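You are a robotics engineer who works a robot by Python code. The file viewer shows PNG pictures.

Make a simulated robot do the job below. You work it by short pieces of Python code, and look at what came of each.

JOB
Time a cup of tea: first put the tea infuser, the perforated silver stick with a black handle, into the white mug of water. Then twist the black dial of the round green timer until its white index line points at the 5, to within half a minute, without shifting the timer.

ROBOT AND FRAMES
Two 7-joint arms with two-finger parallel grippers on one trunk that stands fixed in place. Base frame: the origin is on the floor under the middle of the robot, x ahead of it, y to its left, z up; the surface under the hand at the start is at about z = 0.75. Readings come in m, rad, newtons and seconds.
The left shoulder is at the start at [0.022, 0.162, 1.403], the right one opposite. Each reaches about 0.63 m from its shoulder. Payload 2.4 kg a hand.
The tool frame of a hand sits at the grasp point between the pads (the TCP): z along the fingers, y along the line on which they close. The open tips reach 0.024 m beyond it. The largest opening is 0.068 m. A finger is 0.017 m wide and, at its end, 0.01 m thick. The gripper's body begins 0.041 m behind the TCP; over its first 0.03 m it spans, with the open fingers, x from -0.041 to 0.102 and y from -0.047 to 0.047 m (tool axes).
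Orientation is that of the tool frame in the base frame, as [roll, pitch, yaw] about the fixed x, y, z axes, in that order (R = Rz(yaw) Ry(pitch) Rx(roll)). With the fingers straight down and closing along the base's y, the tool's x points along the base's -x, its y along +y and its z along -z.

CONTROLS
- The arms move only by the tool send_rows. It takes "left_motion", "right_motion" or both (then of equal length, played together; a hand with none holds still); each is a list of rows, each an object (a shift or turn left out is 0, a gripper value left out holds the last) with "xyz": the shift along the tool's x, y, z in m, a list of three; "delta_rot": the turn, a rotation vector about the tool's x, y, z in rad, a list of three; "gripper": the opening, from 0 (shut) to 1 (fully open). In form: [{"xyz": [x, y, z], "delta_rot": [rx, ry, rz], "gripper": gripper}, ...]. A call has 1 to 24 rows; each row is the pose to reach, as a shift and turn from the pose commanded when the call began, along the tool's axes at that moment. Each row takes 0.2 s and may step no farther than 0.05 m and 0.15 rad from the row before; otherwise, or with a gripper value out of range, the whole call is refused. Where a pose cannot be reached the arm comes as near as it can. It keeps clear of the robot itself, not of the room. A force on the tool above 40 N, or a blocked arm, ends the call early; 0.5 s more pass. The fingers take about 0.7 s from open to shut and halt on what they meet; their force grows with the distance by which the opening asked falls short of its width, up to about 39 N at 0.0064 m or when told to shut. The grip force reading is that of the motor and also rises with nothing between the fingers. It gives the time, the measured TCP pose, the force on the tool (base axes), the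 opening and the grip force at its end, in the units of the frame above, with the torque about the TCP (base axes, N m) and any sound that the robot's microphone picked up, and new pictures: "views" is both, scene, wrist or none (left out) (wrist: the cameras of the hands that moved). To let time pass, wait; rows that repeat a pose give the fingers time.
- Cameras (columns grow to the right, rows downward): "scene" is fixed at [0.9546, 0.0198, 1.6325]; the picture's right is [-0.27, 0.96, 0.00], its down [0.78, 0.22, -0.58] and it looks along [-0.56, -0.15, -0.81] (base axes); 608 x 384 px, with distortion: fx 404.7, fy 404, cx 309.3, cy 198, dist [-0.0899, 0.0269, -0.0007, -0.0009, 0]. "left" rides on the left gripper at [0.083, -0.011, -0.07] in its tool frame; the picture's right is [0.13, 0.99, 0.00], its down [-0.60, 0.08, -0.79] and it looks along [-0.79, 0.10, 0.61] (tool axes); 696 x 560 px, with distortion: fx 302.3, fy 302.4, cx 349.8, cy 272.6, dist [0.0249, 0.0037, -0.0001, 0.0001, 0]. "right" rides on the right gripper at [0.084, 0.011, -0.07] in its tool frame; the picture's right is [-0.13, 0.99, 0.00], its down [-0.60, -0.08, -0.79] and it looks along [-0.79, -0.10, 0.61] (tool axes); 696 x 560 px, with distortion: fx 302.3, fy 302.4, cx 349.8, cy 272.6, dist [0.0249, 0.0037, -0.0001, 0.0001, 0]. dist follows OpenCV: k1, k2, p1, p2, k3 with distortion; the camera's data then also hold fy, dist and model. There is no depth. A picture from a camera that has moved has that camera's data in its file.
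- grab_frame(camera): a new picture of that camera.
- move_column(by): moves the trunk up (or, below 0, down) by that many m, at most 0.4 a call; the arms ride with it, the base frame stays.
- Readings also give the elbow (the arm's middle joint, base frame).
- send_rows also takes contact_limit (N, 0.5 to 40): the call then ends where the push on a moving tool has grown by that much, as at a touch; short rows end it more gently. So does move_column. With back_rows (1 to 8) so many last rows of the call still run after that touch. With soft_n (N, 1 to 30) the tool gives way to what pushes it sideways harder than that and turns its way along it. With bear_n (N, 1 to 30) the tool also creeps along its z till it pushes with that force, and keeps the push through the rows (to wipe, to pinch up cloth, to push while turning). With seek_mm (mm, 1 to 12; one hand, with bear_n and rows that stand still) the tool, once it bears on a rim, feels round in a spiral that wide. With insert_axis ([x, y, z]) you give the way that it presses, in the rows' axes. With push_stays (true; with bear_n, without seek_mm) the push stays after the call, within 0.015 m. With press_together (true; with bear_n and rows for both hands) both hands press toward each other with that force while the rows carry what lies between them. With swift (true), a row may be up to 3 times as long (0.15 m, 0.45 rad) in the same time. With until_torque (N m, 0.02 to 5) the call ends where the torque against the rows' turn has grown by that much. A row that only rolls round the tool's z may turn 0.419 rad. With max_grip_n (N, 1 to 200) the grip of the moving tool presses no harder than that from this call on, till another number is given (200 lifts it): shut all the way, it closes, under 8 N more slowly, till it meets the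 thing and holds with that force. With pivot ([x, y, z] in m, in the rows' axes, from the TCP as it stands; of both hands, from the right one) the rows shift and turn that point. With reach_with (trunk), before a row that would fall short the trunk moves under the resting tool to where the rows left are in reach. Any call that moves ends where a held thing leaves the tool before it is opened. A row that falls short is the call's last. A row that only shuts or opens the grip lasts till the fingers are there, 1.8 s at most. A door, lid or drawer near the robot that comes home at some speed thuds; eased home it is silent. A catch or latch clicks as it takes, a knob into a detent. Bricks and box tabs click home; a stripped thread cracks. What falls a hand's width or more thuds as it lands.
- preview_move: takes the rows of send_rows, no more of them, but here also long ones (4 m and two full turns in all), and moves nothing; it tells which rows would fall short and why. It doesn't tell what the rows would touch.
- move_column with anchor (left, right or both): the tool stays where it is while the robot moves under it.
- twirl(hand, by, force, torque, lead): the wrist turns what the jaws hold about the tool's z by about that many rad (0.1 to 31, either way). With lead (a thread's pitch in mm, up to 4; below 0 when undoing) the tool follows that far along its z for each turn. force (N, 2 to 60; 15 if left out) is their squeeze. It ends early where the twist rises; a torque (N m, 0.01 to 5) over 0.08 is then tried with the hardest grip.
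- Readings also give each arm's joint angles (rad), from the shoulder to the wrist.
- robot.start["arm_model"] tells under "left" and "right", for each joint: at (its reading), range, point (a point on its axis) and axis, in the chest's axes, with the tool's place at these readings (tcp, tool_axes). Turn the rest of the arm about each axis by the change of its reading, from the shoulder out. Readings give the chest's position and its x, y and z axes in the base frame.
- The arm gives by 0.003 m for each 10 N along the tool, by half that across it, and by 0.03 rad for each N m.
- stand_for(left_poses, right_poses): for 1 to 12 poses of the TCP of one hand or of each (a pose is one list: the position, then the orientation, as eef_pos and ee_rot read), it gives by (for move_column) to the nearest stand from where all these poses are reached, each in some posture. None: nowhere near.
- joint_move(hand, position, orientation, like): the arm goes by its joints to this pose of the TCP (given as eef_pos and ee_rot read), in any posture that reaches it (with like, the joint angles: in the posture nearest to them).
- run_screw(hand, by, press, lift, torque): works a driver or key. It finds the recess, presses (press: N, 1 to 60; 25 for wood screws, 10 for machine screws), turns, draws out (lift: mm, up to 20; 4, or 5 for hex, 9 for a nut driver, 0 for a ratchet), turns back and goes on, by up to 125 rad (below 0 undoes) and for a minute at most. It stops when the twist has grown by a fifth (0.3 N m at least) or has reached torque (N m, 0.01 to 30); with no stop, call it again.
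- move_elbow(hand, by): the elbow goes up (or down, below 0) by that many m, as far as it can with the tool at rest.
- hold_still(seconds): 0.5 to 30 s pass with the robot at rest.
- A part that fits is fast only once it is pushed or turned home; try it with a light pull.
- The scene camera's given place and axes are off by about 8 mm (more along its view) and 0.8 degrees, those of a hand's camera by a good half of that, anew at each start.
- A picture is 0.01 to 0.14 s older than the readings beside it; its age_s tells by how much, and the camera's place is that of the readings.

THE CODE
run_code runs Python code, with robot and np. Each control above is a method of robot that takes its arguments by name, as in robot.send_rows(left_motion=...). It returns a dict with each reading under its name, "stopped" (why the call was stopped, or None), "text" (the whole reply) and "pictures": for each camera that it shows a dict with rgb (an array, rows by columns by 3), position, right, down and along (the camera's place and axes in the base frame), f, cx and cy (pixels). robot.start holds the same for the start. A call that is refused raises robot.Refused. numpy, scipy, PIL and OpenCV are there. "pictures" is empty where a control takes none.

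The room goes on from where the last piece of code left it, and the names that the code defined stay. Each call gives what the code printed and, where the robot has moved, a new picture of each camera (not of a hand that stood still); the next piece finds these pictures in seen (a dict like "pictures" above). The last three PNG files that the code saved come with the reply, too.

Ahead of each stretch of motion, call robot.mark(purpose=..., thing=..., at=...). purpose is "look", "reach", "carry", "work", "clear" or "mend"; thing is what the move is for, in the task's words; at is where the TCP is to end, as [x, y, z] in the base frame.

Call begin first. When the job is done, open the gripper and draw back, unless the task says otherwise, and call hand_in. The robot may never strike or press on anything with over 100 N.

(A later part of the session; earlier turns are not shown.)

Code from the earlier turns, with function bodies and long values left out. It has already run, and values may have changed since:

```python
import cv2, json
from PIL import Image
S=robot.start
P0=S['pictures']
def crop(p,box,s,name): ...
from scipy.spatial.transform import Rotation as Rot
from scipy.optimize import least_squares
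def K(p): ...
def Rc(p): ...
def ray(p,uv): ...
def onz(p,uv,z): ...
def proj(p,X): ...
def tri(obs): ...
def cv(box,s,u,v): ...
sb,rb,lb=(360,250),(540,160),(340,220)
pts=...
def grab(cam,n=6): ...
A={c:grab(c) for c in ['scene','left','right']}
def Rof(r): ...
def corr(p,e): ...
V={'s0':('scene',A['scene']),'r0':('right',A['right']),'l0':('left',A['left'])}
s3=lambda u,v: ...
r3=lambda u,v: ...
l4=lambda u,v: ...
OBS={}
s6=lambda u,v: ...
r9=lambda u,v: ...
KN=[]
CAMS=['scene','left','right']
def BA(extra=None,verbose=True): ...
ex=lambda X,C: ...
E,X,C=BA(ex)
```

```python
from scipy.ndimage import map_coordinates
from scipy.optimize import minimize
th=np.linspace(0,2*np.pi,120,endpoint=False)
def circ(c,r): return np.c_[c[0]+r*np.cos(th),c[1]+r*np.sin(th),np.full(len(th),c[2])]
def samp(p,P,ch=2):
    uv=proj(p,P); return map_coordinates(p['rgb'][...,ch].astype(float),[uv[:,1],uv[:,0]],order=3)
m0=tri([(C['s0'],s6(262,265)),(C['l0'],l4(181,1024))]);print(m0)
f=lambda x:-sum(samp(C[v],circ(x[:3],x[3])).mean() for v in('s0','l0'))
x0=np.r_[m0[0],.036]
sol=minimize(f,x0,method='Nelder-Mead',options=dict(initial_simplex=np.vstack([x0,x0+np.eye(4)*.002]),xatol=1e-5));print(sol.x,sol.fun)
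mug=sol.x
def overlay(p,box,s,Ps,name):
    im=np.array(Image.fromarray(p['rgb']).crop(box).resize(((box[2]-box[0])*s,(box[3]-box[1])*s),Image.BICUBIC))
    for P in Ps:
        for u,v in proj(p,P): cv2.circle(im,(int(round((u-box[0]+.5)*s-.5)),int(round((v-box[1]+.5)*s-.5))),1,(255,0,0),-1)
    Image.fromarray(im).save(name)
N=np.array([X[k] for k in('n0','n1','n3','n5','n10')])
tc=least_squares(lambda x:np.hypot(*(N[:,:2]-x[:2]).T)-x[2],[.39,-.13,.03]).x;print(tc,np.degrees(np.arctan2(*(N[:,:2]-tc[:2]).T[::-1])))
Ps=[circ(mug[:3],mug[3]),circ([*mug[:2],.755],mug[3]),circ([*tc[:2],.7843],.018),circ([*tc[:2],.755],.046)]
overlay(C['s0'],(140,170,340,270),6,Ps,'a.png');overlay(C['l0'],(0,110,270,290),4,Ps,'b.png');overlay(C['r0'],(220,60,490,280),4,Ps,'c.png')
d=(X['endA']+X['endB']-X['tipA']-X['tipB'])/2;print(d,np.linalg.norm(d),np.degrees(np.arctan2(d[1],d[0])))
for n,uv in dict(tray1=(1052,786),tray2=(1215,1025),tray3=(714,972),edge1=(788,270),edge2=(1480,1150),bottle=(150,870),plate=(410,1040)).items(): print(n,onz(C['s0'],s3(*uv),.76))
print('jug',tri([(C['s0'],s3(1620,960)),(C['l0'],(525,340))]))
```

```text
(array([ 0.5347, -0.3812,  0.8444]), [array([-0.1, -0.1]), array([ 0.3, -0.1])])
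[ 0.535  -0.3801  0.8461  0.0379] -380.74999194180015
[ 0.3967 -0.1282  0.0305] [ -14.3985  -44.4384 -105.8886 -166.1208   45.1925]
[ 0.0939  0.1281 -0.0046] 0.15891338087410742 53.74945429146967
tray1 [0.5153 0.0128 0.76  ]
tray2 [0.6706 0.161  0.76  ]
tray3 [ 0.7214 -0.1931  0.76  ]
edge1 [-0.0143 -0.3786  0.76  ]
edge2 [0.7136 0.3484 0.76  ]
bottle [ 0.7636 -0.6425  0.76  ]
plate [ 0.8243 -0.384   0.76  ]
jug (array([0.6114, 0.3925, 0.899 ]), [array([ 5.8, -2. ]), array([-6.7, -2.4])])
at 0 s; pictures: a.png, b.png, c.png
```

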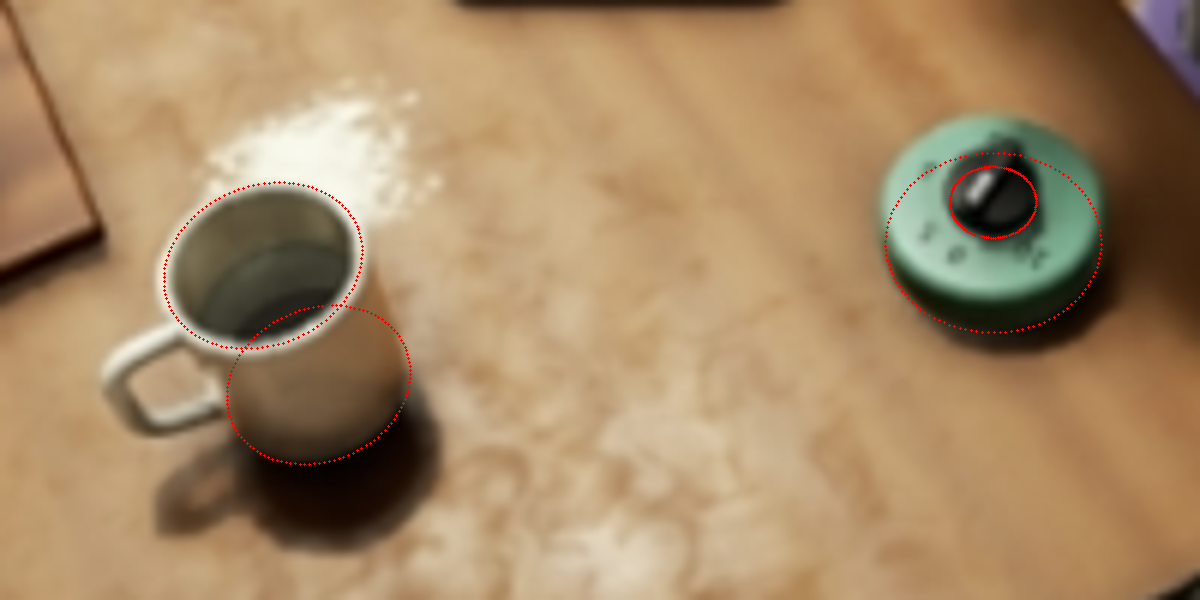

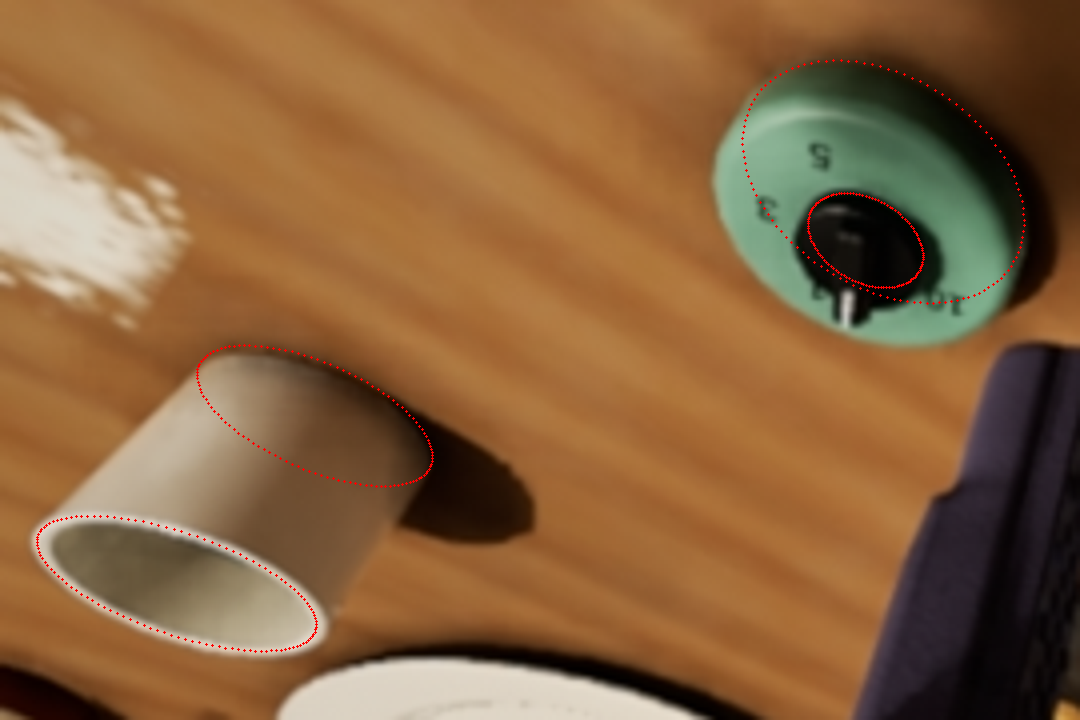

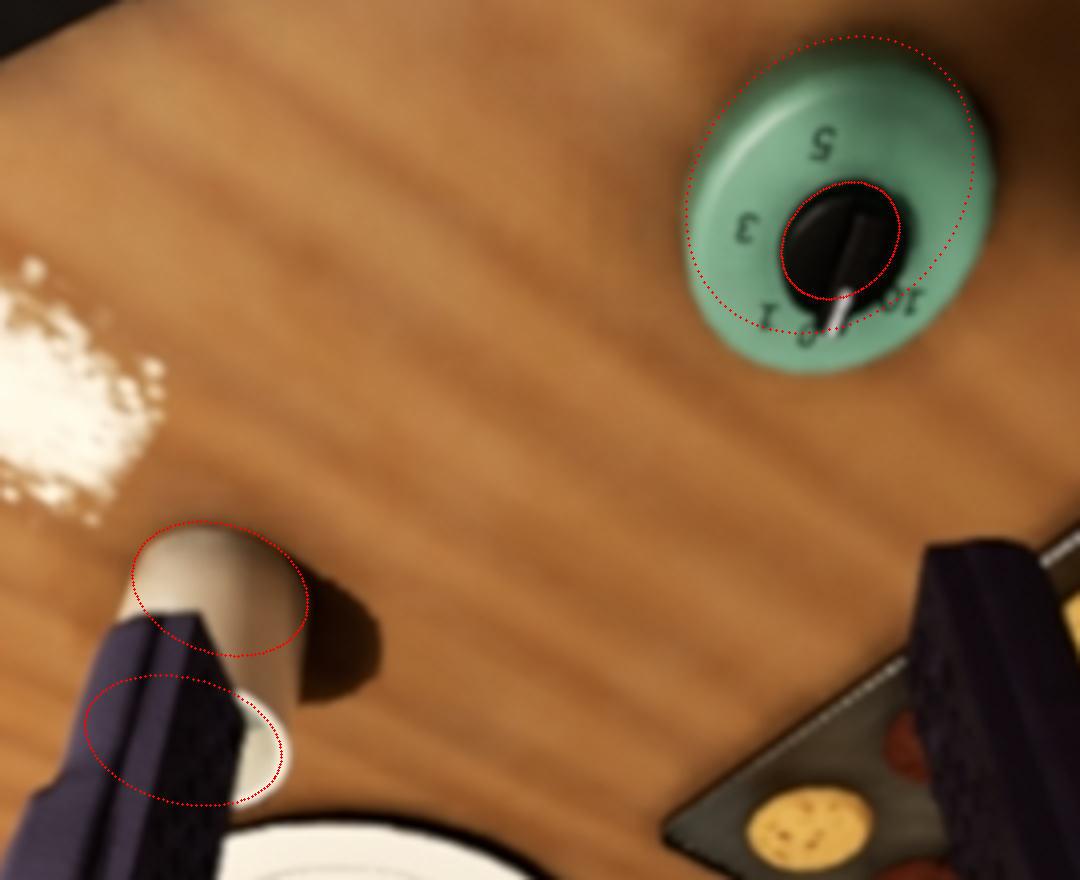

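```python
def pose(p,R): return [*map(float,p),*map(float,Rot.from_matrix(R).as_euler('xyz'))]
Rz=lambda a:Rot.from_euler('z',a,degrees=True).as_matrix()
Ry=lambda a:Rot.from_euler('y',a,degrees=True).as_matrix()
Rx=lambda a:Rot.from_euler('x',a,degrees=True).as_matrix()
D=np.diag([-1.,1,-1])
u=np.array([np.cos(np.radians(53.7)),np.sin(np.radians(53.7)),0]); tip=np.array([.532,.088,.761])
g=tip+u*.125+[0,0,.016]
import time
t=time.time()
r=robot.stand_for(left_poses=[pose(g,Rz(53.7)@D)]);print(r,time.time()-t)
for h in('left','right'):
  for flip in(0,180):
    for tilt in(-45,-30,-15,0,15,30,45):
        R=Rz(53.7)@D@Ry(tilt)@Rz(flip)
        r=robot.stand_for(**{h+'_poses':[pose(g,R)]});print(h,flip,tilt,R[:,2],r['text'][:200])
```

```text
{'stopped': None, 'text': 'by: None', 'by': None, 'pictures': {}} 0.06371045112609863
left 0 -45 [ 0.4186  0.5699 -0.7071] by: None
left 0 -30 [ 0.296  0.403 -0.866] by: None
left 0 -15 [ 0.1532  0.2086 -0.9659] by: None
left 0 0 [ 0.  0. -1.] by: None
left 0 15 [-0.1532 -0.2086 -0.9659] by: None
left 0 30 [-0.296 -0.403 -0.866] by: None
left 0 45 [-0.4186 -0.5699 -0.7071] by: None
left 180 -45 [ 0.4186  0.5699 -0.7071] by: None
left 180 -30 [ 0.296  0.403 -0.866] by: None
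left 180 -15 [ 0.1532  0.2086 -0.9659] by: None
left 180 0 [ 0.  0. -1.] by: None
left 180 15 [-0.1532 -0.2086 -0.9659] by: None
left 180 30 [-0.296 -0.403 -0.866] by: None
left 180 45 [-0.4186 -0.5699 -0.7071] by: None
right 0 -45 [ 0.4186  0.5699 -0.7071] by: None
right 0 -30 [ 0.296  0.403 -0.866] by: None
right 0 -15 [ 0.1532  0.2086 -0.9659] by: None
right 0 0 [ 0.  0. -1.] by: None
right 0 15 [-0.1532 -0.2086 -0.9659] by: None
right 0 30 [-0.296 -0.403 -0.866] by: None
right 0 45 [-0.4186 -0.5699 -0.7071] by: None
right 180 -45 [ 0.4186  0.5699 -0.7071] by: None
right 180 -30 [ 0.296  0.403 -0.866] by: None
right 180 -15 [ 0.1532  0.2086 -0.9659] by: None
right 180 0 [ 0.  0. -1.] by: None
right 180 15 [-0.1532 -0.2086 -0.9659] by: None
right 180 30 [-0.296 -0.403 -0.866] by: None
right 180 45 [-0.4186 -0.5699 -0.7071] by: None
at 0 s; pictures: scene
```

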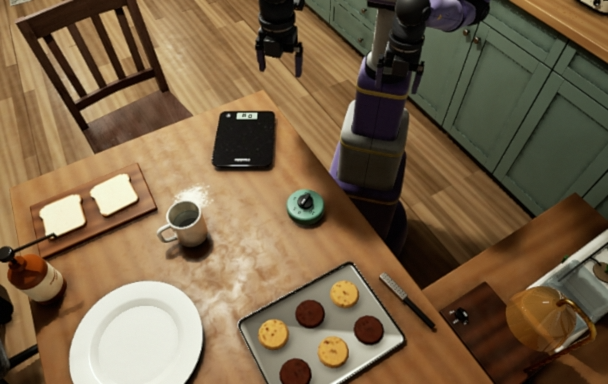

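```python
def sf(h,ps): return robot.stand_for(**{h+'_poses':ps})['by']
for h in('left','right'):
  for s in(-.1,-.05,0,.02,.04,.06,.08,.1):
    g=tip+u*s+[0,0,.016]
    print(h,s,g,[sf(h,[pose(g,Rz(53.7)@D@Ry(t))]) for t in(-75,-60,-45,-30,-15,0,15)])
for h in('left','right'):
    print(h,'timer',[sf(h,[pose([.397,-.128,.815],Rz(a)@D)]) for a in(-165,-90,-15,60,120,166)])
    for z in (.88,.95,1.0): print(h,'mug',z,[sf(h,[pose([.535,-.38,z],Rz(-45 if h=='left' else -25)@D@Ry(t))]) for t in(-90,-60,-45,-30,0)])
```

```text
left -0.1 [0.4728 0.0074 0.777 ] [-0.6, -0.6, -0.6, -0.5, -0.5, -0.5, -0.5]
left -0.05 [0.5024 0.0477 0.777 ] [-0.6, -0.6, -0.6, -0.5, -0.5, -0.5, None]
left 0 [0.532 0.088 0.777] [-0.6, -0.6, -0.6, -0.6, -0.5, None, None]
left 0.02 [0.5438 0.1041 0.777 ] [-0.6, -0.6, -0.6, -0.6, None, None, None]
left 0.04 [0.5557 0.1202 0.777 ] [-0.6, -0.6, -0.6, -0.6, None, None, None]
left 0.06 [0.5675 0.1364 0.777 ] [-0.6, -0.6, -0.6, -0.6, None, None, None]
left 0.08 [0.5794 0.1525 0.777 ] [-0.6, -0.6, -0.6, None, None, None, None]
left 0.1 [0.5912 0.1686 0.777 ] [-0.6, -0.6, -0.6, None, None, None, None]
right -0.1 [0.4728 0.0074 0.777 ] [-0.4, -0.4, -0.4, -0.5, -0.5, -0.5, None]
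right -0.05 [0.5024 0.0477 0.777 ] [-0.5, -0.5, -0.5, -0.6, -0.5, None, None]
right 0 [0.532 0.088 0.777] [-0.6, -0.6, -0.6, -0.6, None, None, None]
right 0.02 [0.5438 0.1041 0.777 ] [-0.6, -0.6, -0.6, None, None, None, None]
right 0.04 [0.5557 0.1202 0.777 ] [-0.6, -0.6, -0.6, None, None, None, None]
right 0.06 [0.5675 0.1364 0.777 ] [-0.6, -0.6, None, None, None, None, None]
right 0.08 [0.5794 0.1525 0.777 ] [-0.6, -0.6, None, None, None, None, None]
right 0.1 [0.5912 0.1686 0.777 ] [-0.6, None, None, None, None, None, None]
left timer [-0.5, -0.5, -0.5, -0.5, -0.5, -0.5]
solution.py:74: UserWarning: Gimbal lock detected. Setting third angle to zero since it is not possible to uniquely determine all angles.
left mug 0.88 [None, None, None, None, None]
left mug 0.95 [None, None, None, None, None]
left mug 1.0 [None, None, None, None, None]
right timer [-0.3, -0.3, -0.3, -0.3, -0.3, -0.3]
right mug 0.88 [-0.4, -0.5, -0.5, -0.4, None]
right mug 0.95 [-0.4, -0.4, -0.4, None, None]
right mug 1.0 [-0.4, -0.4, -0.3, None, None]
at 0 s; pictures: scene
```

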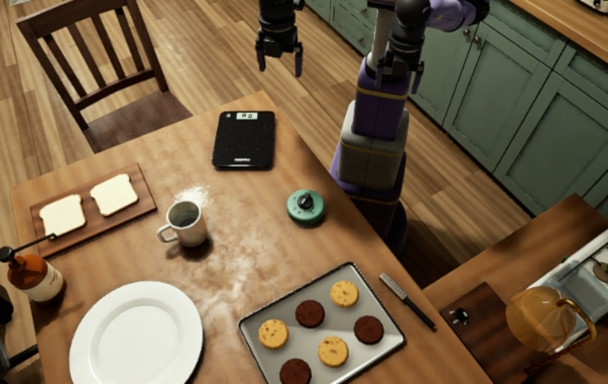

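```python
import warnings; warnings.filterwarnings('ignore')
t=time.time()
R=D@Ry(-60)
xs=np.arange(.30,.56,.01)
print('    ',' '.join('%d'%round(x*100) for x in xs))
MAP={}
for z in np.arange(1.5,.5,-.05):
    row=[]
    for x in xs:
        b=sf('left',[pose(np.array([x,.162,z])+R[:,2]*.166,R)]); row.append(b); MAP[(round(x,3),round(z,3))]=b
        if b is None: break
    print('%.2f'%z,' '.join('  ' if b is None else '%2d'%round(b*10) for b in row))
print(time.time()-t)
```

```text
30 31 32 33 34 35 36 37 38 39 40 41 42 43 44 45 46 47 48 49 50 51 52 53 54 55 56
1.50  0  0  0  0  0  0  0  0  0  1  1  1  1  1  1  1  1   
1.45  0  0  0  0  0  0  0  0  0  0  0  0  0  0  0  0   
1.40  0  0  0  0  0  0  0  0  0  0  0  0  0  0  0  0  0   
1.35  0  0  0  0  0  0  0  0  0  0 -1 -1 -1 -1 -1 -1 -1   
1.30  0  0  0  0  0  0  0  0  0 -1 -1 -1 -1 -1 -1 -1 -1   
1.25  0  0  0  0  0  0  0 -1 -1 -1 -2 -2 -2 -2 -2 -2 -2 -2   
1.20  0  0  0  0 -1 -1 -1 -1 -1 -2 -2 -2 -2 -2 -2 -2 -2 -2   
1.15 -1 -1 -1 -1 -1 -1 -1 -2 -2 -2 -2 -3 -3 -3 -3 -3 -3 -3 -3   
1.10 -1 -1 -1 -1 -1 -2 -2 -2 -2 -2 -3 -3 -3 -3 -3 -3 -4 -4 -4 -4   
1.05 -1 -2 -2 -2 -2 -2 -2 -2 -3 -3 -3 -3 -4 -4 -4 -4 -4 -4 -4 -4   
1.00 -2 -2 -2 -2 -2 -3 -3 -3 -3 -3 -3 -4 -4 -4 -5 -5 -5 -5 -5 -5 -5 -5   
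0.95 -2 -2 -3 -3 -3 -3 -3 -3 -3 -4 -4 -4 -4 -4 -5 -5 -5 -5 -5 -5 -5 -5 -5   
0.90 -3 -3 -3 -3 -3 -3 -3 -4 -4 -4 -4 -4 -4 -5 -5 -5 -6 -6 -6 -6 -6 -6 -6 -6   
0.85 -3 -3 -3 -4 -4 -4 -4 -4 -4 -4 -4 -5 -5 -5 -5 -5 -6 -6 -6 -6 -6 -6 -6 -6 -6   
0.80 -4 -4 -4 -4 -4 -4 -4 -4 -5 -5 -5 -5 -5 -5 -5 -6 -6 -6 -6 -6 -6 -6 -6 -6 -6   
0.75 -4 -4 -4 -4 -4 -5 -5 -5 -5 -5 -5 -5 -5 -6 -6 -6 -6 -6 -6 -6 -6 -6 -6 -6 -6   
0.70 -5 -5 -5 -5 -5 -5 -5 -5 -5 -5 -5 -6 -6 -6 -6 -6 -6 -6 -6 -6 -6 -6 -6 -6   
0.65 -5 -5 -5 -5 -5 -5 -5 -6 -6 -6 -6 -6 -6 -6 -6 -6 -6 -6 -6 -6 -6 -6 -6   
0.60 -5 -5 -6 -6 -6 -6 -6 -6 -6 -6 -6 -6 -6 -6 -6 -6 -6 -6 -6 -6 -6   
0.55 -6 -6 -6 -6 -6 -6 -6 -6 -6 -6 -6 -6 -6 -6 -6 -6 -6 -6   
28.31201982498169
at 0 s; pictures: scene
```

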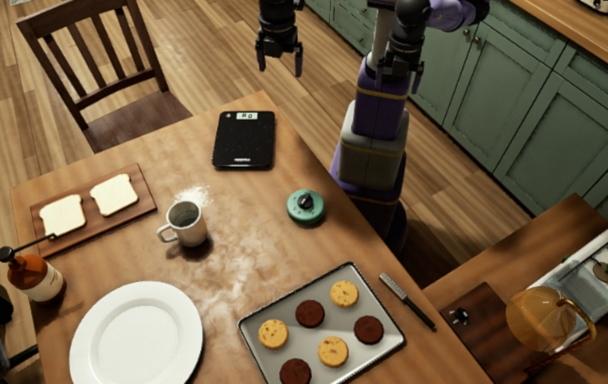

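```python
AM=S['arm_model']
def rv(a,t):
    a=np.asarray(a);Kx=np.array([[0,-a[2],a[1]],[a[2],0,-a[0]],[-a[1],a[0],0]]);return np.eye(3)+np.sin(t)*Kx+(1-np.cos(t))*Kx@Kx
MD={h:dict(at=np.array(m['at']),rng=np.array(m['range']),pt=np.array(m['point']),ax=np.array(m['axis'])/np.linalg.norm(m['axis'],axis=1)[:,None],tcp=np.array(m['tcp']),R=np.array(m['tool_axes']).T) for h,m in AM.items()}
def fk(h,q,ch):
    m=MD[h];R=ch[1].copy();t=ch[0].copy();pts=[];axs=[]
    for i in range(7):
        pts.append(R@m['pt'][i]+t);axs.append(R@m['ax'][i])
        Ri=rv(m['ax'][i],q[i]-m['at'][i]);t=t+R@(m['pt'][i]-Ri@m['pt'][i]);R=R@Ri
    return R@m['tcp']+t,R@m['R'],np.array(pts),np.array(axs)
def chest(r): return np.array(r['chest position']),np.array(r['chest axes']).T
for h in('left','right'):
    p,R,pp,ax=fk(h,S[h+'_joint angles'],chest(S));print(p,R,pp[3],S[h+'_elbow'])
for q4 in(.035,.1,.2,.3,.5,.7,1):
    q=np.array(S['left_joint angles']);q[3]=q4;pp=fk('left',q,chest(S))[2];print(q4,np.linalg.norm(pp[5]-pp[1]))
def rows_to(p0,R0,wps,grips=None):
    out=[]
    for i,(p,R) in enumerate(wps):
        r={'xyz':(R0.T@(np.array(p)-p0)).tolist(),'delta_rot':Rot.from_matrix(R0.T@R).as_rotvec().tolist()}
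        if grips is not None and grips[i] is not None: r['gripper']=float(grips[i])
        out.append(r)
    return out
cur=lambda r,h:(np.array(r[h+'_eef_pos']),Rof(r[h+'_ee_rot']))
R=D@Ry(-60)
for x in(.45,.46,.47,.48,.5):
    r=robot.preview_move(left_motion=rows_to(*cur(S,'left'),[(np.array([x,.162,1.4])+R[:,2]*.166,R)]));print(x,r['text'])
print(r.keys())
for n,uv,z in [('sb1',(1268,868),.70),('sb2',(1728,578),.70),('scale1',(662,335),.773),('scale2',(825,335),.773),('scale3',(818,497),.773)]: print(n,onz(C['s0'],s3(*uv),z))
print('tray',tri([(C['s0'],s3(1050,788)),(C['r0'],r3(1412,538)),(C['l0'],l4(1266,926))]),tri([(C['s0'],s3(1214,1023)),(C['r0'],r3(1592,712)),(C['l0'],l4(1526,1138))]))
```

```text
[0.2213 0.034  1.0669] [[-1.      0.0006  0.0024]
 [ 0.0006  1.      0.0003]
 [-0.0024  0.0003 -1.    ]] [0.0485 0.156  1.1633] [0.0481, 0.1554, 1.1617]
[ 0.2783 -0.2094  1.1046] [[-1.      0.0009  0.0017]
 [ 0.0009  1.     -0.0018]
 [-0.0017 -0.0018 -1.    ]] [ 0.1027 -0.3458  1.2691] [0.1028, -0.3463, 1.2685]
0.035 0.4608673330522843
0.1 0.4620648211348963
0.2 0.4629554351185762
0.3 0.46269075144093214
0.5 0.45870104527206
0.7 0.4501357430469125
1 0.428909030341433
0.45 every row is in reach
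0.46 every row is in reach
0.47 every row is in reach
0.48 every row is in reach
0.5 left hand would fall short: row 1 (row 1: the arm is stretched; short by 0.02 m and 0.035 rad; no clear posture reaches the last pose from here; with reach_with the robot looks for a place from which the rows are in reach)
dict_keys(['stopped', 'text', 'left hand would fall short', 'pictures'])
sb1 [0.5148 0.1968 0.7   ]
sb2 [0.1075 0.6136 0.7   ]
scale1 [ 0.1265 -0.4652  0.773 ]
scale2 [ 0.0862 -0.3048  0.773 ]
scale3 [ 0.2909 -0.2478  0.773 ]
tray (array([0.5177, 0.01  , 0.7608]), [array([-0.6, -0.2]), array([0. , 0.4]), array([ 0.9, -0.3])]) (array([0.6683, 0.1595, 0.758 ]), [array([-0.4, -0.3]), array([-1. ,  0.3]), array([1., 0.])])
at 0 s; pictures: scene
```

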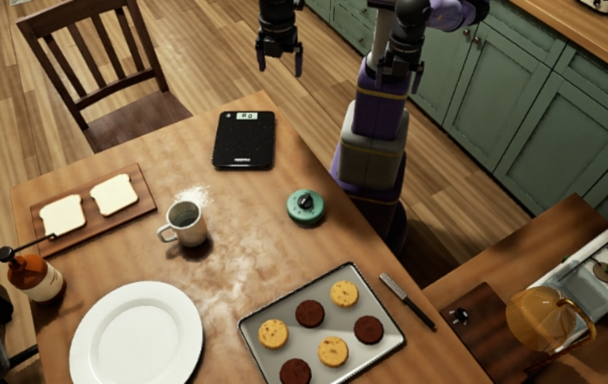

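```python
def ik(h,q,p,R,ch,it=30):
    q=np.array(q,float);rng=MD[h]['rng']
    for _ in range(it):
        pc,Rc_,pp,ax=fk(h,q,ch)
        e=np.r_[p-pc,0.2*Rot.from_matrix(R@Rc_.T).as_rotvec()]
        J=np.vstack([np.cross(ax,pc-pp).T,0.2*ax.T])
        Ji=J.T@np.linalg.inv(J@J.T+1e-5*np.eye(6))
        g=np.maximum(0,rng[:,0]+.2-q)-np.maximum(0,q-rng[:,1]+.2)
        dq=Ji@e+(np.eye(7)-Ji@J)@g*.3
        q=np.clip(q+np.clip(dq,-.2,.2),rng[:,0],rng[:,1])
        if np.abs(dq).max()<1e-4:break
    return q,np.linalg.norm(e),pp
def interp(a,b,n=None,dl=.035,da=.12,ease=True):
    w=Rot.from_matrix(b[1]@a[1].T).as_rotvec()
    if n is None: n=max(2,int(np.ceil(1.25*max(np.linalg.norm(b[0]-a[0])/dl,np.linalg.norm(w)/da))))
    ts=np.arange(1,n+1)/n
    if ease: ts=.5*ts+.5*(3*ts**2-2*ts**3)
    return [(a[0]+(b[0]-a[0])*t,Rot.from_rotvec(w*t).as_matrix()@a[1]) for t in ts]
def chg(by):
    dx=np.interp(-by,[0,.2,.3,.4,.5,.6],[0,.005,.015,.033,.063,.085]); return np.array([.0058+dx,-.0024,1.4023+by]),Ry(np.degrees(dx/.3))
TL=25;PH=45
def stickframe(head,lean):
    M=Rz(head)@Ry(lean); return M[:,2],M[:,1],-M[:,0]
def Lrot(a,b,c,t=TL):
    t=np.radians(t);return np.array([-a*np.cos(t)-c*np.sin(t),b,a*np.sin(t)-c*np.cos(t)]).T
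def Rrot(a,w,t=PH):
    t=np.radians(t);z=-a*np.sin(t)+w*np.cos(t);x=-a*np.cos(t)-w*np.sin(t);return np.array([x,np.cross(z,x),z]).T
Lg=(tip+u*.04+[0,0,.015],Rz(53.7)@D@Ry(-TL))
a,b,c=stickframe(-60,30)
Lh=(np.array([.45,-.09,.95]),Lrot(a,b,c)); Rh=(Lh[0]+a*.095,Rrot(a,b))
Rr=(Rh[0]-Rh[1][:,2]*.04-b*.04,Rh[1])
Lr=(np.array([.40,.075,.915]),Rz(45)@D@Ry(-28))
Rm=(np.array([.535,-.38,1.02]),Rz(-25)@D@Ry(-45));Rm2=(np.array([.535,-.38,.90]),Rm[1])
print(Rr,Rh[0])
def sim(h,q,seq,verbose=True):
    prev=None
    for name,P,by in seq:
        if prev is not None:
            ws=interp(prev[0],P,20);zm=9;em=0
            for i,w in enumerate(ws):
                ch=by if isinstance(by,tuple) else chg(prev[1]+(by-prev[1])*(i+1)/20)
                q,e,pp=ik(h,q,*w,ch);zm=min(zm,pp[3][2]);em=max(em,e)
            print(h,name,np.round(q,2),'elbow',np.round(pp[3],2),'min z %.2f err %.4f'%(zm,em),'wrist',np.round(pp[5],2))
        prev=(P,by)
    return q
dz=np.array([0,0,-.1])
L0=cur(S,'left');R0=cur(S,'right')
sim('left',S['left_joint angles'],[('s',L0,0),('d',(L0[0]+dz,L0[1]),-.1),('ready',Lr,-.1),('mid',Lr,-.3),('low',Lr,-.5),('pre',(Lg[0]+[0,0,.06],Lg[1]),-.5),('g',Lg,-.5),('pre',(Lg[0]+[0,0,.06],Lg[1]),-.5),('ho',Lh,-.5)])
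Tm=lambda a,z=.82:(np.array([.397,-.128,z]),Rz(a)@D)
sim('right',S['right_joint angles'],[('s',R0,0),('d',R0,-.1),('ready',Rr,-.1),('mid',Rr,-.3),('low',Rr,-.5),('ho',Rh,-.5),('mug',Rm,-.5),('mug2',Rm2,-.5),('tm',Tm(-15,.9),-.5),('tm',Tm(-15),-.5),('tm',Tm(-90),-.5),('tm',Tm(-165),-.5)])
```

```text
(array([ 0.4217, -0.1775,  1.0568]), array([[-0.7891, -0.433 ,  0.4356],
       [-0.0474,  0.75  ,  0.6597],
       [-0.6124,  0.5   , -0.6124]])) [ 0.4738 -0.1311  1.0323]
left d [ 0.47  0.41 -1.12  2.    0.61 -1.81  1.23] elbow [0.14 0.23 1.1 ] min z 1.10 err 0.0021 wrist [0.23 0.03 1.13]
left ready [ 0.68  0.09 -1.05  1.04  0.13 -1.41  1.66] elbow [0.18 0.16 1.12] min z 1.10 err 0.0000 wrist [0.34 0.02 1.06]
left mid [ 1.45  0.39 -1.53  1.71  0.99 -1.82  2.05] elbow [0.27 0.23 1.06] min z 1.03 err 0.0000 wrist [0.34 0.02 1.06]
left low [ 2.47  0.38 -1.74  1.73  1.78 -1.81  2.03] elbow [0.27 0.23 1.04] min z 1.04 err 0.0000 wrist [0.34 0.02 1.06]
left pre [ 2.09  0.1  -1.91  0.72  1.57 -1.58  1.49] elbow [0.32 0.16 0.97] min z 0.97 err 0.0000 wrist [0.51 0.06 0.99]
left g [ 1.99  0.15 -1.95  0.84  1.52 -1.47  1.61] elbow [0.32 0.17 0.94] min z 0.94 err 0.0000 wrist [0.51 0.06 0.93]
left pre [ 2.09  0.1  -1.91  0.72  1.57 -1.58  1.49] elbow [0.32 0.16 0.97] min z 0.94 err 0.0000 wrist [0.51 0.06 0.99]
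left ho [ 2.14  0.54 -1.73  1.9   0.38 -0.29  1.51] elbow [0.29 0.26 0.97] min z 0.97 err 0.0000 wrist [0.37 0.05 0.96]
right d [ 0.78  1.08 -0.77  2.16  1.32 -1.81  0.9 ] elbow [ 0.13 -0.37  1.22] min z 1.22 err 0.0000 wrist [ 0.28 -0.21  1.27]
right ready [ 0.54  0.83 -0.56  1.47  1.62 -0.95 -0.23] elbow [ 0.13 -0.33  1.17] min z 1.17 err 0.0000 wrist [ 0.35 -0.29  1.16]
right mid [ 1.03  0.96 -0.49  1.71  1.68 -1.34  0.26] elbow [ 0.17 -0.35  1.04] min z 1.04 err 0.0000 wrist [ 0.35 -0.29  1.16]
right low [ 1.99  0.78 -0.6   1.36  1.79 -1.82  0.52] elbow [ 0.26 -0.32  0.96] min z 0.96 err 0.0000 wrist [ 0.35 -0.29  1.16]
right ho [ 1.95  0.63 -0.68  1.27  1.67 -1.67  0.47] elbow [ 0.28 -0.29  0.95] min z 0.95 err 0.0000 wrist [ 0.4  -0.24  1.13]
right mug [ 2.22  0.68 -1.09  0.69  0.9  -1.56  0.27] elbow [ 0.26 -0.3   1.  ] min z 0.96 err 0.0000 wrist [ 0.43 -0.33  1.14]
right mug2 [ 1.8   1.01 -1.08  1.28  0.96 -1.42  0.59] elbow [ 0.23 -0.35  0.92] min z 0.92 err 0.0000 wrist [ 0.43 -0.33  1.02]
right tm [ 2.32  0.67 -1.65  1.62  2.01 -1.81  1.24] elbow [ 0.26 -0.29  1.  ] min z 0.92 err 0.0000 wrist [ 0.4  -0.13  1.07]
right tm [ 2.17  0.75 -1.73  1.81  1.87 -1.61  1.31] elbow [ 0.26 -0.31  0.97] min z 0.97 err 0.0000 wrist [ 0.4  -0.13  0.99]
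right tm [ 2.26  0.73 -1.85  1.81  1.93 -1.54  2.59] elbow [ 0.26 -0.3   0.98] min z 0.97 err 0.0000 wrist [ 0.4  -0.13  0.99]
right tm [ 2.94  0.16 -2.57  1.9   2.81 -0.89  3.  ] elbow [ 0.2  -0.19  1.11] min z 0.98 err 0.1492 wrist [ 0.36 -0.06  1.01]
at 0 s; pictures: none, as the robot has not moved
```

```python
LAST=S
CMD={'left':cur(S,'left'),'right':cur(S,'right')}
def show(r):
    print('stopped:',r['stopped'],'t',r['time'])
    for h in('left','right'):
        print(h,*[f"{k}={r.get(h+'_'+k)}" for k in('eef_pos','ee_rot','wrist_force','ft_torque','finger_gap','finger_force','joint angles','elbow')])
    print({k:v for k,v in r.items() if not k.startswith(('left_','right_')) and k not in('text','pictures','stopped','time')})
def go(left=None,right=None,gl=None,gr=None,dry=False,**kw):
    global LAST
    m={}
    if left: m['left_motion']=rows_to(*CMD['left'],left,gl)
    if right: m['right_motion']=rows_to(*CMD['right'],right,gr)
    pv=robot.preview_move(**m)['text'];print('preview:',pv)
    if dry or 'every row is in reach' not in pv: return None
    r=robot.send_rows(**m,**kw);LAST=r;show(r)
    for h,w in(('left',left),('right',right)):
        if w:
            p,R=cur(r,h);print(h,'err',p-w[-1][0],Rot.from_matrix(R@w[-1][1].T).as_rotvec())
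            CMD[h]=w[-1] if r['stopped'] is None else (p,R)
    return r
Lr1=(Lr[0]+[0,0,.1],Lr[1])
n=12
robot.mark(purpose='reach',thing='tea infuser',at=Lg[0].tolist())
r=go(left=interp(CMD['left'],Lr1,n),right=interp(CMD['right'],Rr,n),gl=np.linspace(1,.7,n),gr=np.linspace(1,.7,n))
```

```text
preview: every row is in reach
stopped: None t 3.6
left eef_pos=[0.3978, 0.078, 1.0151] ee_rot=[-3.14, 0.489, -2.356] wrist_force=[-0.5, 0.0, -0.3] ft_torque=[0.01, 0.07, 0.0] finger_gap=0.0489 finger_force=0.1 joint angles=[0.426, -0.141, -0.431, 1.098, -0.415, -1.375, 1.288] elbow=[0.1363, 0.1182, 1.1963]
right eef_pos=[0.4225, -0.1759, 1.0574] ee_rot=[2.454, 0.662, -3.078] wrist_force=[-0.6, 0.3, -0.1] ft_torque=[0.01, 0.0, 0.03] finger_gap=0.049 finger_force=0.0 joint angles=[0.454, 0.578, -0.456, 1.086, 1.6, -0.929, -0.637] elbow=[0.1306, -0.2823, 1.2281]
{"left joints allow a turn about the tool's z of": [5.061, -0.698], "right joints allow a turn about the tool's z of": [3.665, -2.269], 'trunk travel left (down, up)': [-0.615, 0.234], 'chest position': [0.0082, -0.002, 1.4029], 'chest axes': [[0.9999, 0.0, -0.0132], [0.0, 1.0, 0.0015], [0.0132, -0.0015, 0.9999]]}
left err [-0.0022  0.003   0.0001] [-0.0008 -0.0012 -0.0006]
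right err [0.0008 0.0016 0.0006] [ 0.0024 -0.0028  0.0054]
at 4 s; pictures: scene, right, left
```

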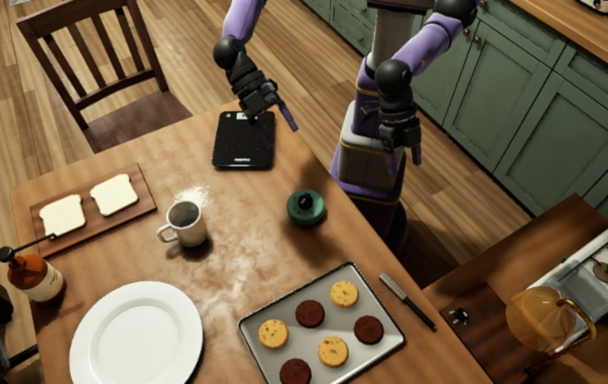

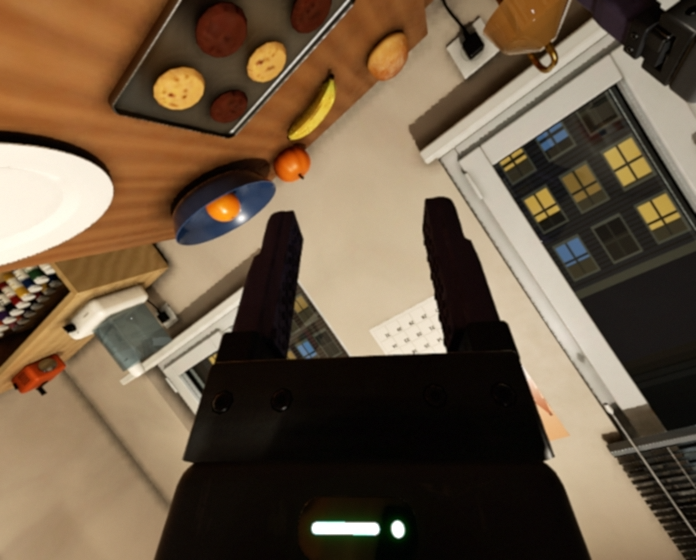

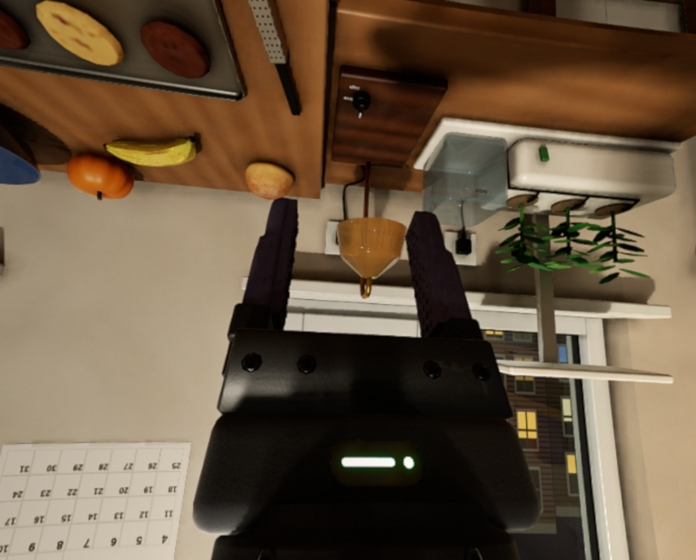

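```python
for c in CAMS: V[c[0]+'1']=(c,grab(c,4))
RD={'1':LAST}
r=robot.move_column(by=-0.1,anchor='right');show(r)
if r['stopped'] is None:
    r=robot.move_column(by=-0.25,anchor='both');show(r)
LAST=r
```

```text
stopped: None t 5.7
left eef_pos=[0.3985, 0.0759, 0.9153] ee_rot=[-3.14, 0.489, -2.356] wrist_force=[0.0, -0.1, -0.3] ft_torque=[-0.02, -0.05, 0.01] finger_gap=0.0489 finger_force=0.1 joint angles=[0.431, -0.134, -0.443, 1.122, -0.41, -1.389, 1.292] elbow=[0.1407, 0.1222, 1.0975]
right eef_pos=[0.4221, -0.1767, 1.0594] ee_rot=[2.455, 0.661, -3.079] wrist_force=[0.0, 0.3, 0.8] ft_torque=[-0.04, -0.02, -0.01] finger_gap=0.049 finger_force=0.1 joint angles=[0.494, 0.792, -0.449, 1.525, 1.539, -1.005, -0.197] elbow=[0.1248, -0.3255, 1.1569]
{'trunk travel left (down, up)': [-0.515, 0.334], 'chest position': [0.0123, -0.0021, 1.3022], 'chest axes': [[0.9995, 0.0, -0.0301], [0.0, 1.0, 0.0016], [0.0301, -0.0016, 0.9995]]}
stopped: None t 8.6
left eef_pos=[0.3982, 0.0779, 0.916] ee_rot=[-3.139, 0.489, -2.356] wrist_force=[-0.9, 0.8, -0.5] ft_torque=[0.0, 0.0, -0.01] finger_gap=0.0489 finger_force=0.1 joint angles=[0.571, -0.157, -0.431, 1.735, -0.438, -2.026, 1.005] elbow=[0.1701, 0.1158, 0.9448]
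right eef_pos=[0.4218, -0.1771, 1.0597] ee_rot=[2.455, 0.661, -3.079] wrist_force=[0.1, -0.9, -0.2] ft_torque=[0.0, -0.01, -0.01] finger_gap=0.049 finger_force=0.2 joint angles=[0.859, 0.944, -0.374, 1.796, 1.614, -1.297, 0.23] elbow=[0.162, -0.3502, 1.0542]
{'left hand out of reach, approached as far as the arm can': 'row 1', 'trunk travel left (down, up)': [-0.357, 0.493], 'chest position': [0.025, -0.0019, 1.1442], 'chest axes': [[0.9962, 0.0002, -0.0871], [0.0, 1.0, 0.0018], [0.0871, -0.0018, 0.9962]]}
at 9 s; pictures: scene, left
```

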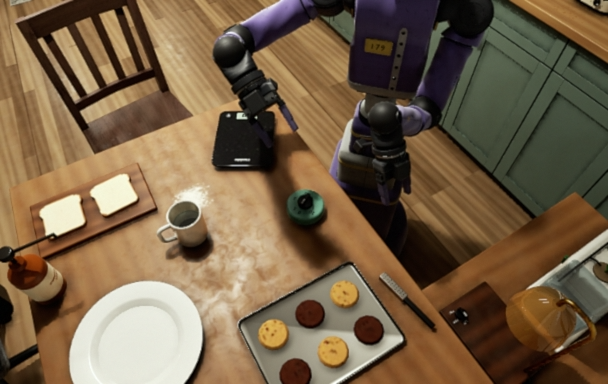

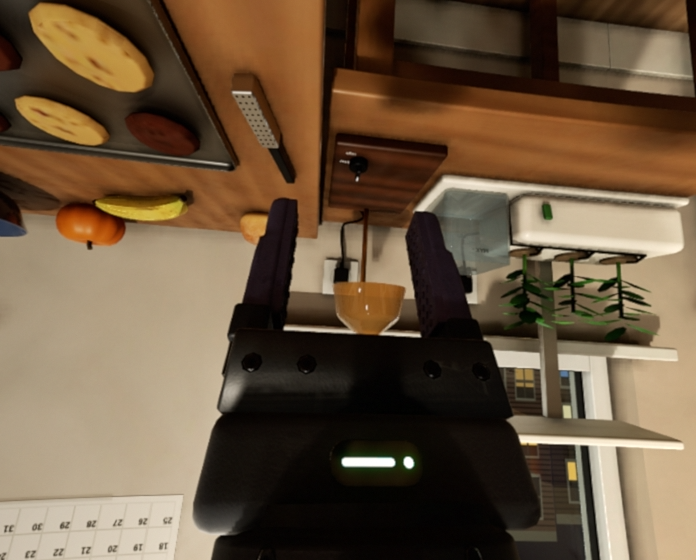

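```python
for c in CAMS: V[c[0]+'2']=(c,grab(c,4))
RD['2']=LAST
def ik(h,q,p,R,ch,it=30):
    q=np.array(q,float);rng=MD[h]['rng']
    for _ in range(it):
        pc,Rc_,pp,ax=fk(h,q,ch)
        e=np.r_[p-pc,0.2*Rot.from_matrix(R@Rc_.T).as_rotvec()]
        J=np.vstack([np.cross(ax,pc-pp).T,0.2*ax.T])
        dq=J.T@np.linalg.solve(J@J.T+1e-5*np.eye(6),e)
        q=q+np.clip(dq,-.2,.2)
        if np.abs(dq).max()<1e-4:break
    return q,np.linalg.norm(e),pp
def chg(by):
    return np.array([np.interp(-by,[0,.1,.258,.4,.5,.6],[.007,.012,.025,.048,.072,.095]),-.002,1.4023+by]),Ry(-np.degrees(np.interp(-by,[0,.1,.258,.5],[-.013,-.03,-.087,-.24])))
print(chest(LAST),chg(-.258),fk('left',LAST['left_joint angles'],chest(LAST))[0])
sim('left',S['left_joint angles'],[('s',L0,0),('r1',Lr1,0),('ready',Lr,-.1),('mid',Lr,-.258)])
sim('right',S['right_joint angles'],[('s',R0,0),('r1',Rr,0),('ready',Rr,-.1),('mid',Rr,-.258),('low',Rr,-.5),('ho',Rh,-.5),('mug',Rm,-.5),('mug2',Rm2,-.5)])
La=(np.array([.50,.085,.90]),Lg[1]);Lb=(La[0]+[0,0,-.06],Lg[1])
sim('left',LAST['left_joint angles'],[('s',Lr,-.258),('a',La,-.258),('b',Lb,-.318),('c',Lb,-.4),('c',Lb,-.5),('g',Lg,-.5),('pre',(Lg[0]+[0,0,.04],Lg[1]),-.5),('ho',Lh,-.5)])
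crop(V['l2'][1],(190,50,330,200),7,'a.png');crop(V['l1'][1],(200,0,380,130),7,'b.png');crop(V['s2'][1],(200,0,500,240),4,'c.png')
```

```text
(array([ 0.025 , -0.0019,  1.1442]), array([[ 0.9962,  0.    ,  0.0871],
       [ 0.0002,  1.    , -0.0018],
       [-0.0871,  0.0018,  0.9962]])) (array([ 0.025 , -0.002 ,  1.1443]), array([[ 0.9962,  0.    ,  0.0869],
       [ 0.    ,  1.    ,  0.    ],
       [-0.0869,  0.    ,  0.9962]])) [0.3946 0.0789 0.9166]
left r1 [ 0.47 -0.15 -0.45  1.03 -0.4  -1.36  1.31] elbow [0.15 0.12 1.2 ] min z 1.16 err 0.0000 wrist [0.34 0.02 1.16]
left ready [ 0.46 -0.14 -0.45  1.07 -0.41 -1.38  1.31] elbow [0.15 0.12 1.1 ] min z 1.10 err 0.0000 wrist [0.34 0.02 1.06]
left mid [ 0.6  -0.16 -0.44  1.69 -0.43 -2.01  1.03] elbow [0.18 0.11 0.95] min z 0.95 err 0.0000 wrist [0.34 0.02 1.06]
right r1 [ 0.48  0.56 -0.46  1.03  1.62 -0.94 -0.67] elbow [ 0.14 -0.28  1.23] min z 1.23 err 0.0000 wrist [ 0.35 -0.29  1.16]
right ready [ 0.5   0.78 -0.45  1.49  1.55 -1.01 -0.22] elbow [ 0.13 -0.32  1.16] min z 1.16 err 0.0000 wrist [ 0.35 -0.29  1.16]
right mid [ 0.86  0.93 -0.37  1.76  1.61 -1.3   0.21] elbow [ 0.16 -0.35  1.05] min z 1.05 err 0.0000 wrist [ 0.35 -0.29  1.16]
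right low [ 1.97  0.72 -0.46  1.37  1.71 -1.9   0.55] elbow [ 0.27 -0.31  0.95] min z 0.95 err 0.0000 wrist [ 0.35 -0.29  1.16]
right ho [ 1.92  0.58 -0.55  1.29  1.58 -1.75  0.48] elbow [ 0.29 -0.28  0.95] min z 0.95 err 0.0000 wrist [ 0.4  -0.24  1.13]
right mug [ 2.21  0.68 -0.97  0.72  0.81 -1.6   0.26] elbow [ 0.27 -0.3   0.99] min z 0.95 err 0.0000 wrist [ 0.43 -0.33  1.14]
right mug2 [ 1.75  0.99 -0.93  1.3   0.9  -1.47  0.56] elbow [ 0.24 -0.35  0.91] min z 0.91 err 0.0000 wrist [ 0.43 -0.33  1.02]
left a [ 1.07 -0.24 -0.23  0.74 -0.36 -1.61  1.23] elbow [0.25 0.1  1.04] min z 0.95 err 0.0000 wrist [0.46 0.03 1.05]
left b [ 1.04 -0.23 -0.24  0.88 -0.37 -1.67  1.2 ] elbow [0.25 0.1  0.96] min z 0.96 err 0.0000 wrist [0.46 0.03 0.99]
left c [ 1.16 -0.24 -0.24  1.13 -0.38 -1.97  1.09] elbow [0.27 0.1  0.89] min z 0.89 err 0.0000 wrist [0.46 0.03 0.99]
left c [ 1.43 -0.26 -0.23  1.24 -0.39 -2.27  0.98] elbow [0.31 0.1  0.84] min z 0.84 err 0.0000 wrist [0.46 0.03 0.99]
left g [ 1.45 -0.18 -0.16  0.88 -0.33 -1.9   1.03] elbow [0.32 0.12 0.84] min z 0.83 err 0.0000 wrist [0.51 0.06 0.93]
left pre [ 1.57 -0.18 -0.14  0.82 -0.33 -1.95  1.01] elbow [0.32 0.11 0.87] min z 0.84 err 0.0000 wrist [0.51 0.06 0.97]
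left ho [ 1.11 -0.19 -0.31  1.92  0.73 -1.32 -0.14] elbow [0.28 0.11 0.77] min z 0.76 err 0.0000 wrist [0.37 0.05 0.96]
at 9 s; pictures: a.png, b.png, c.png
```

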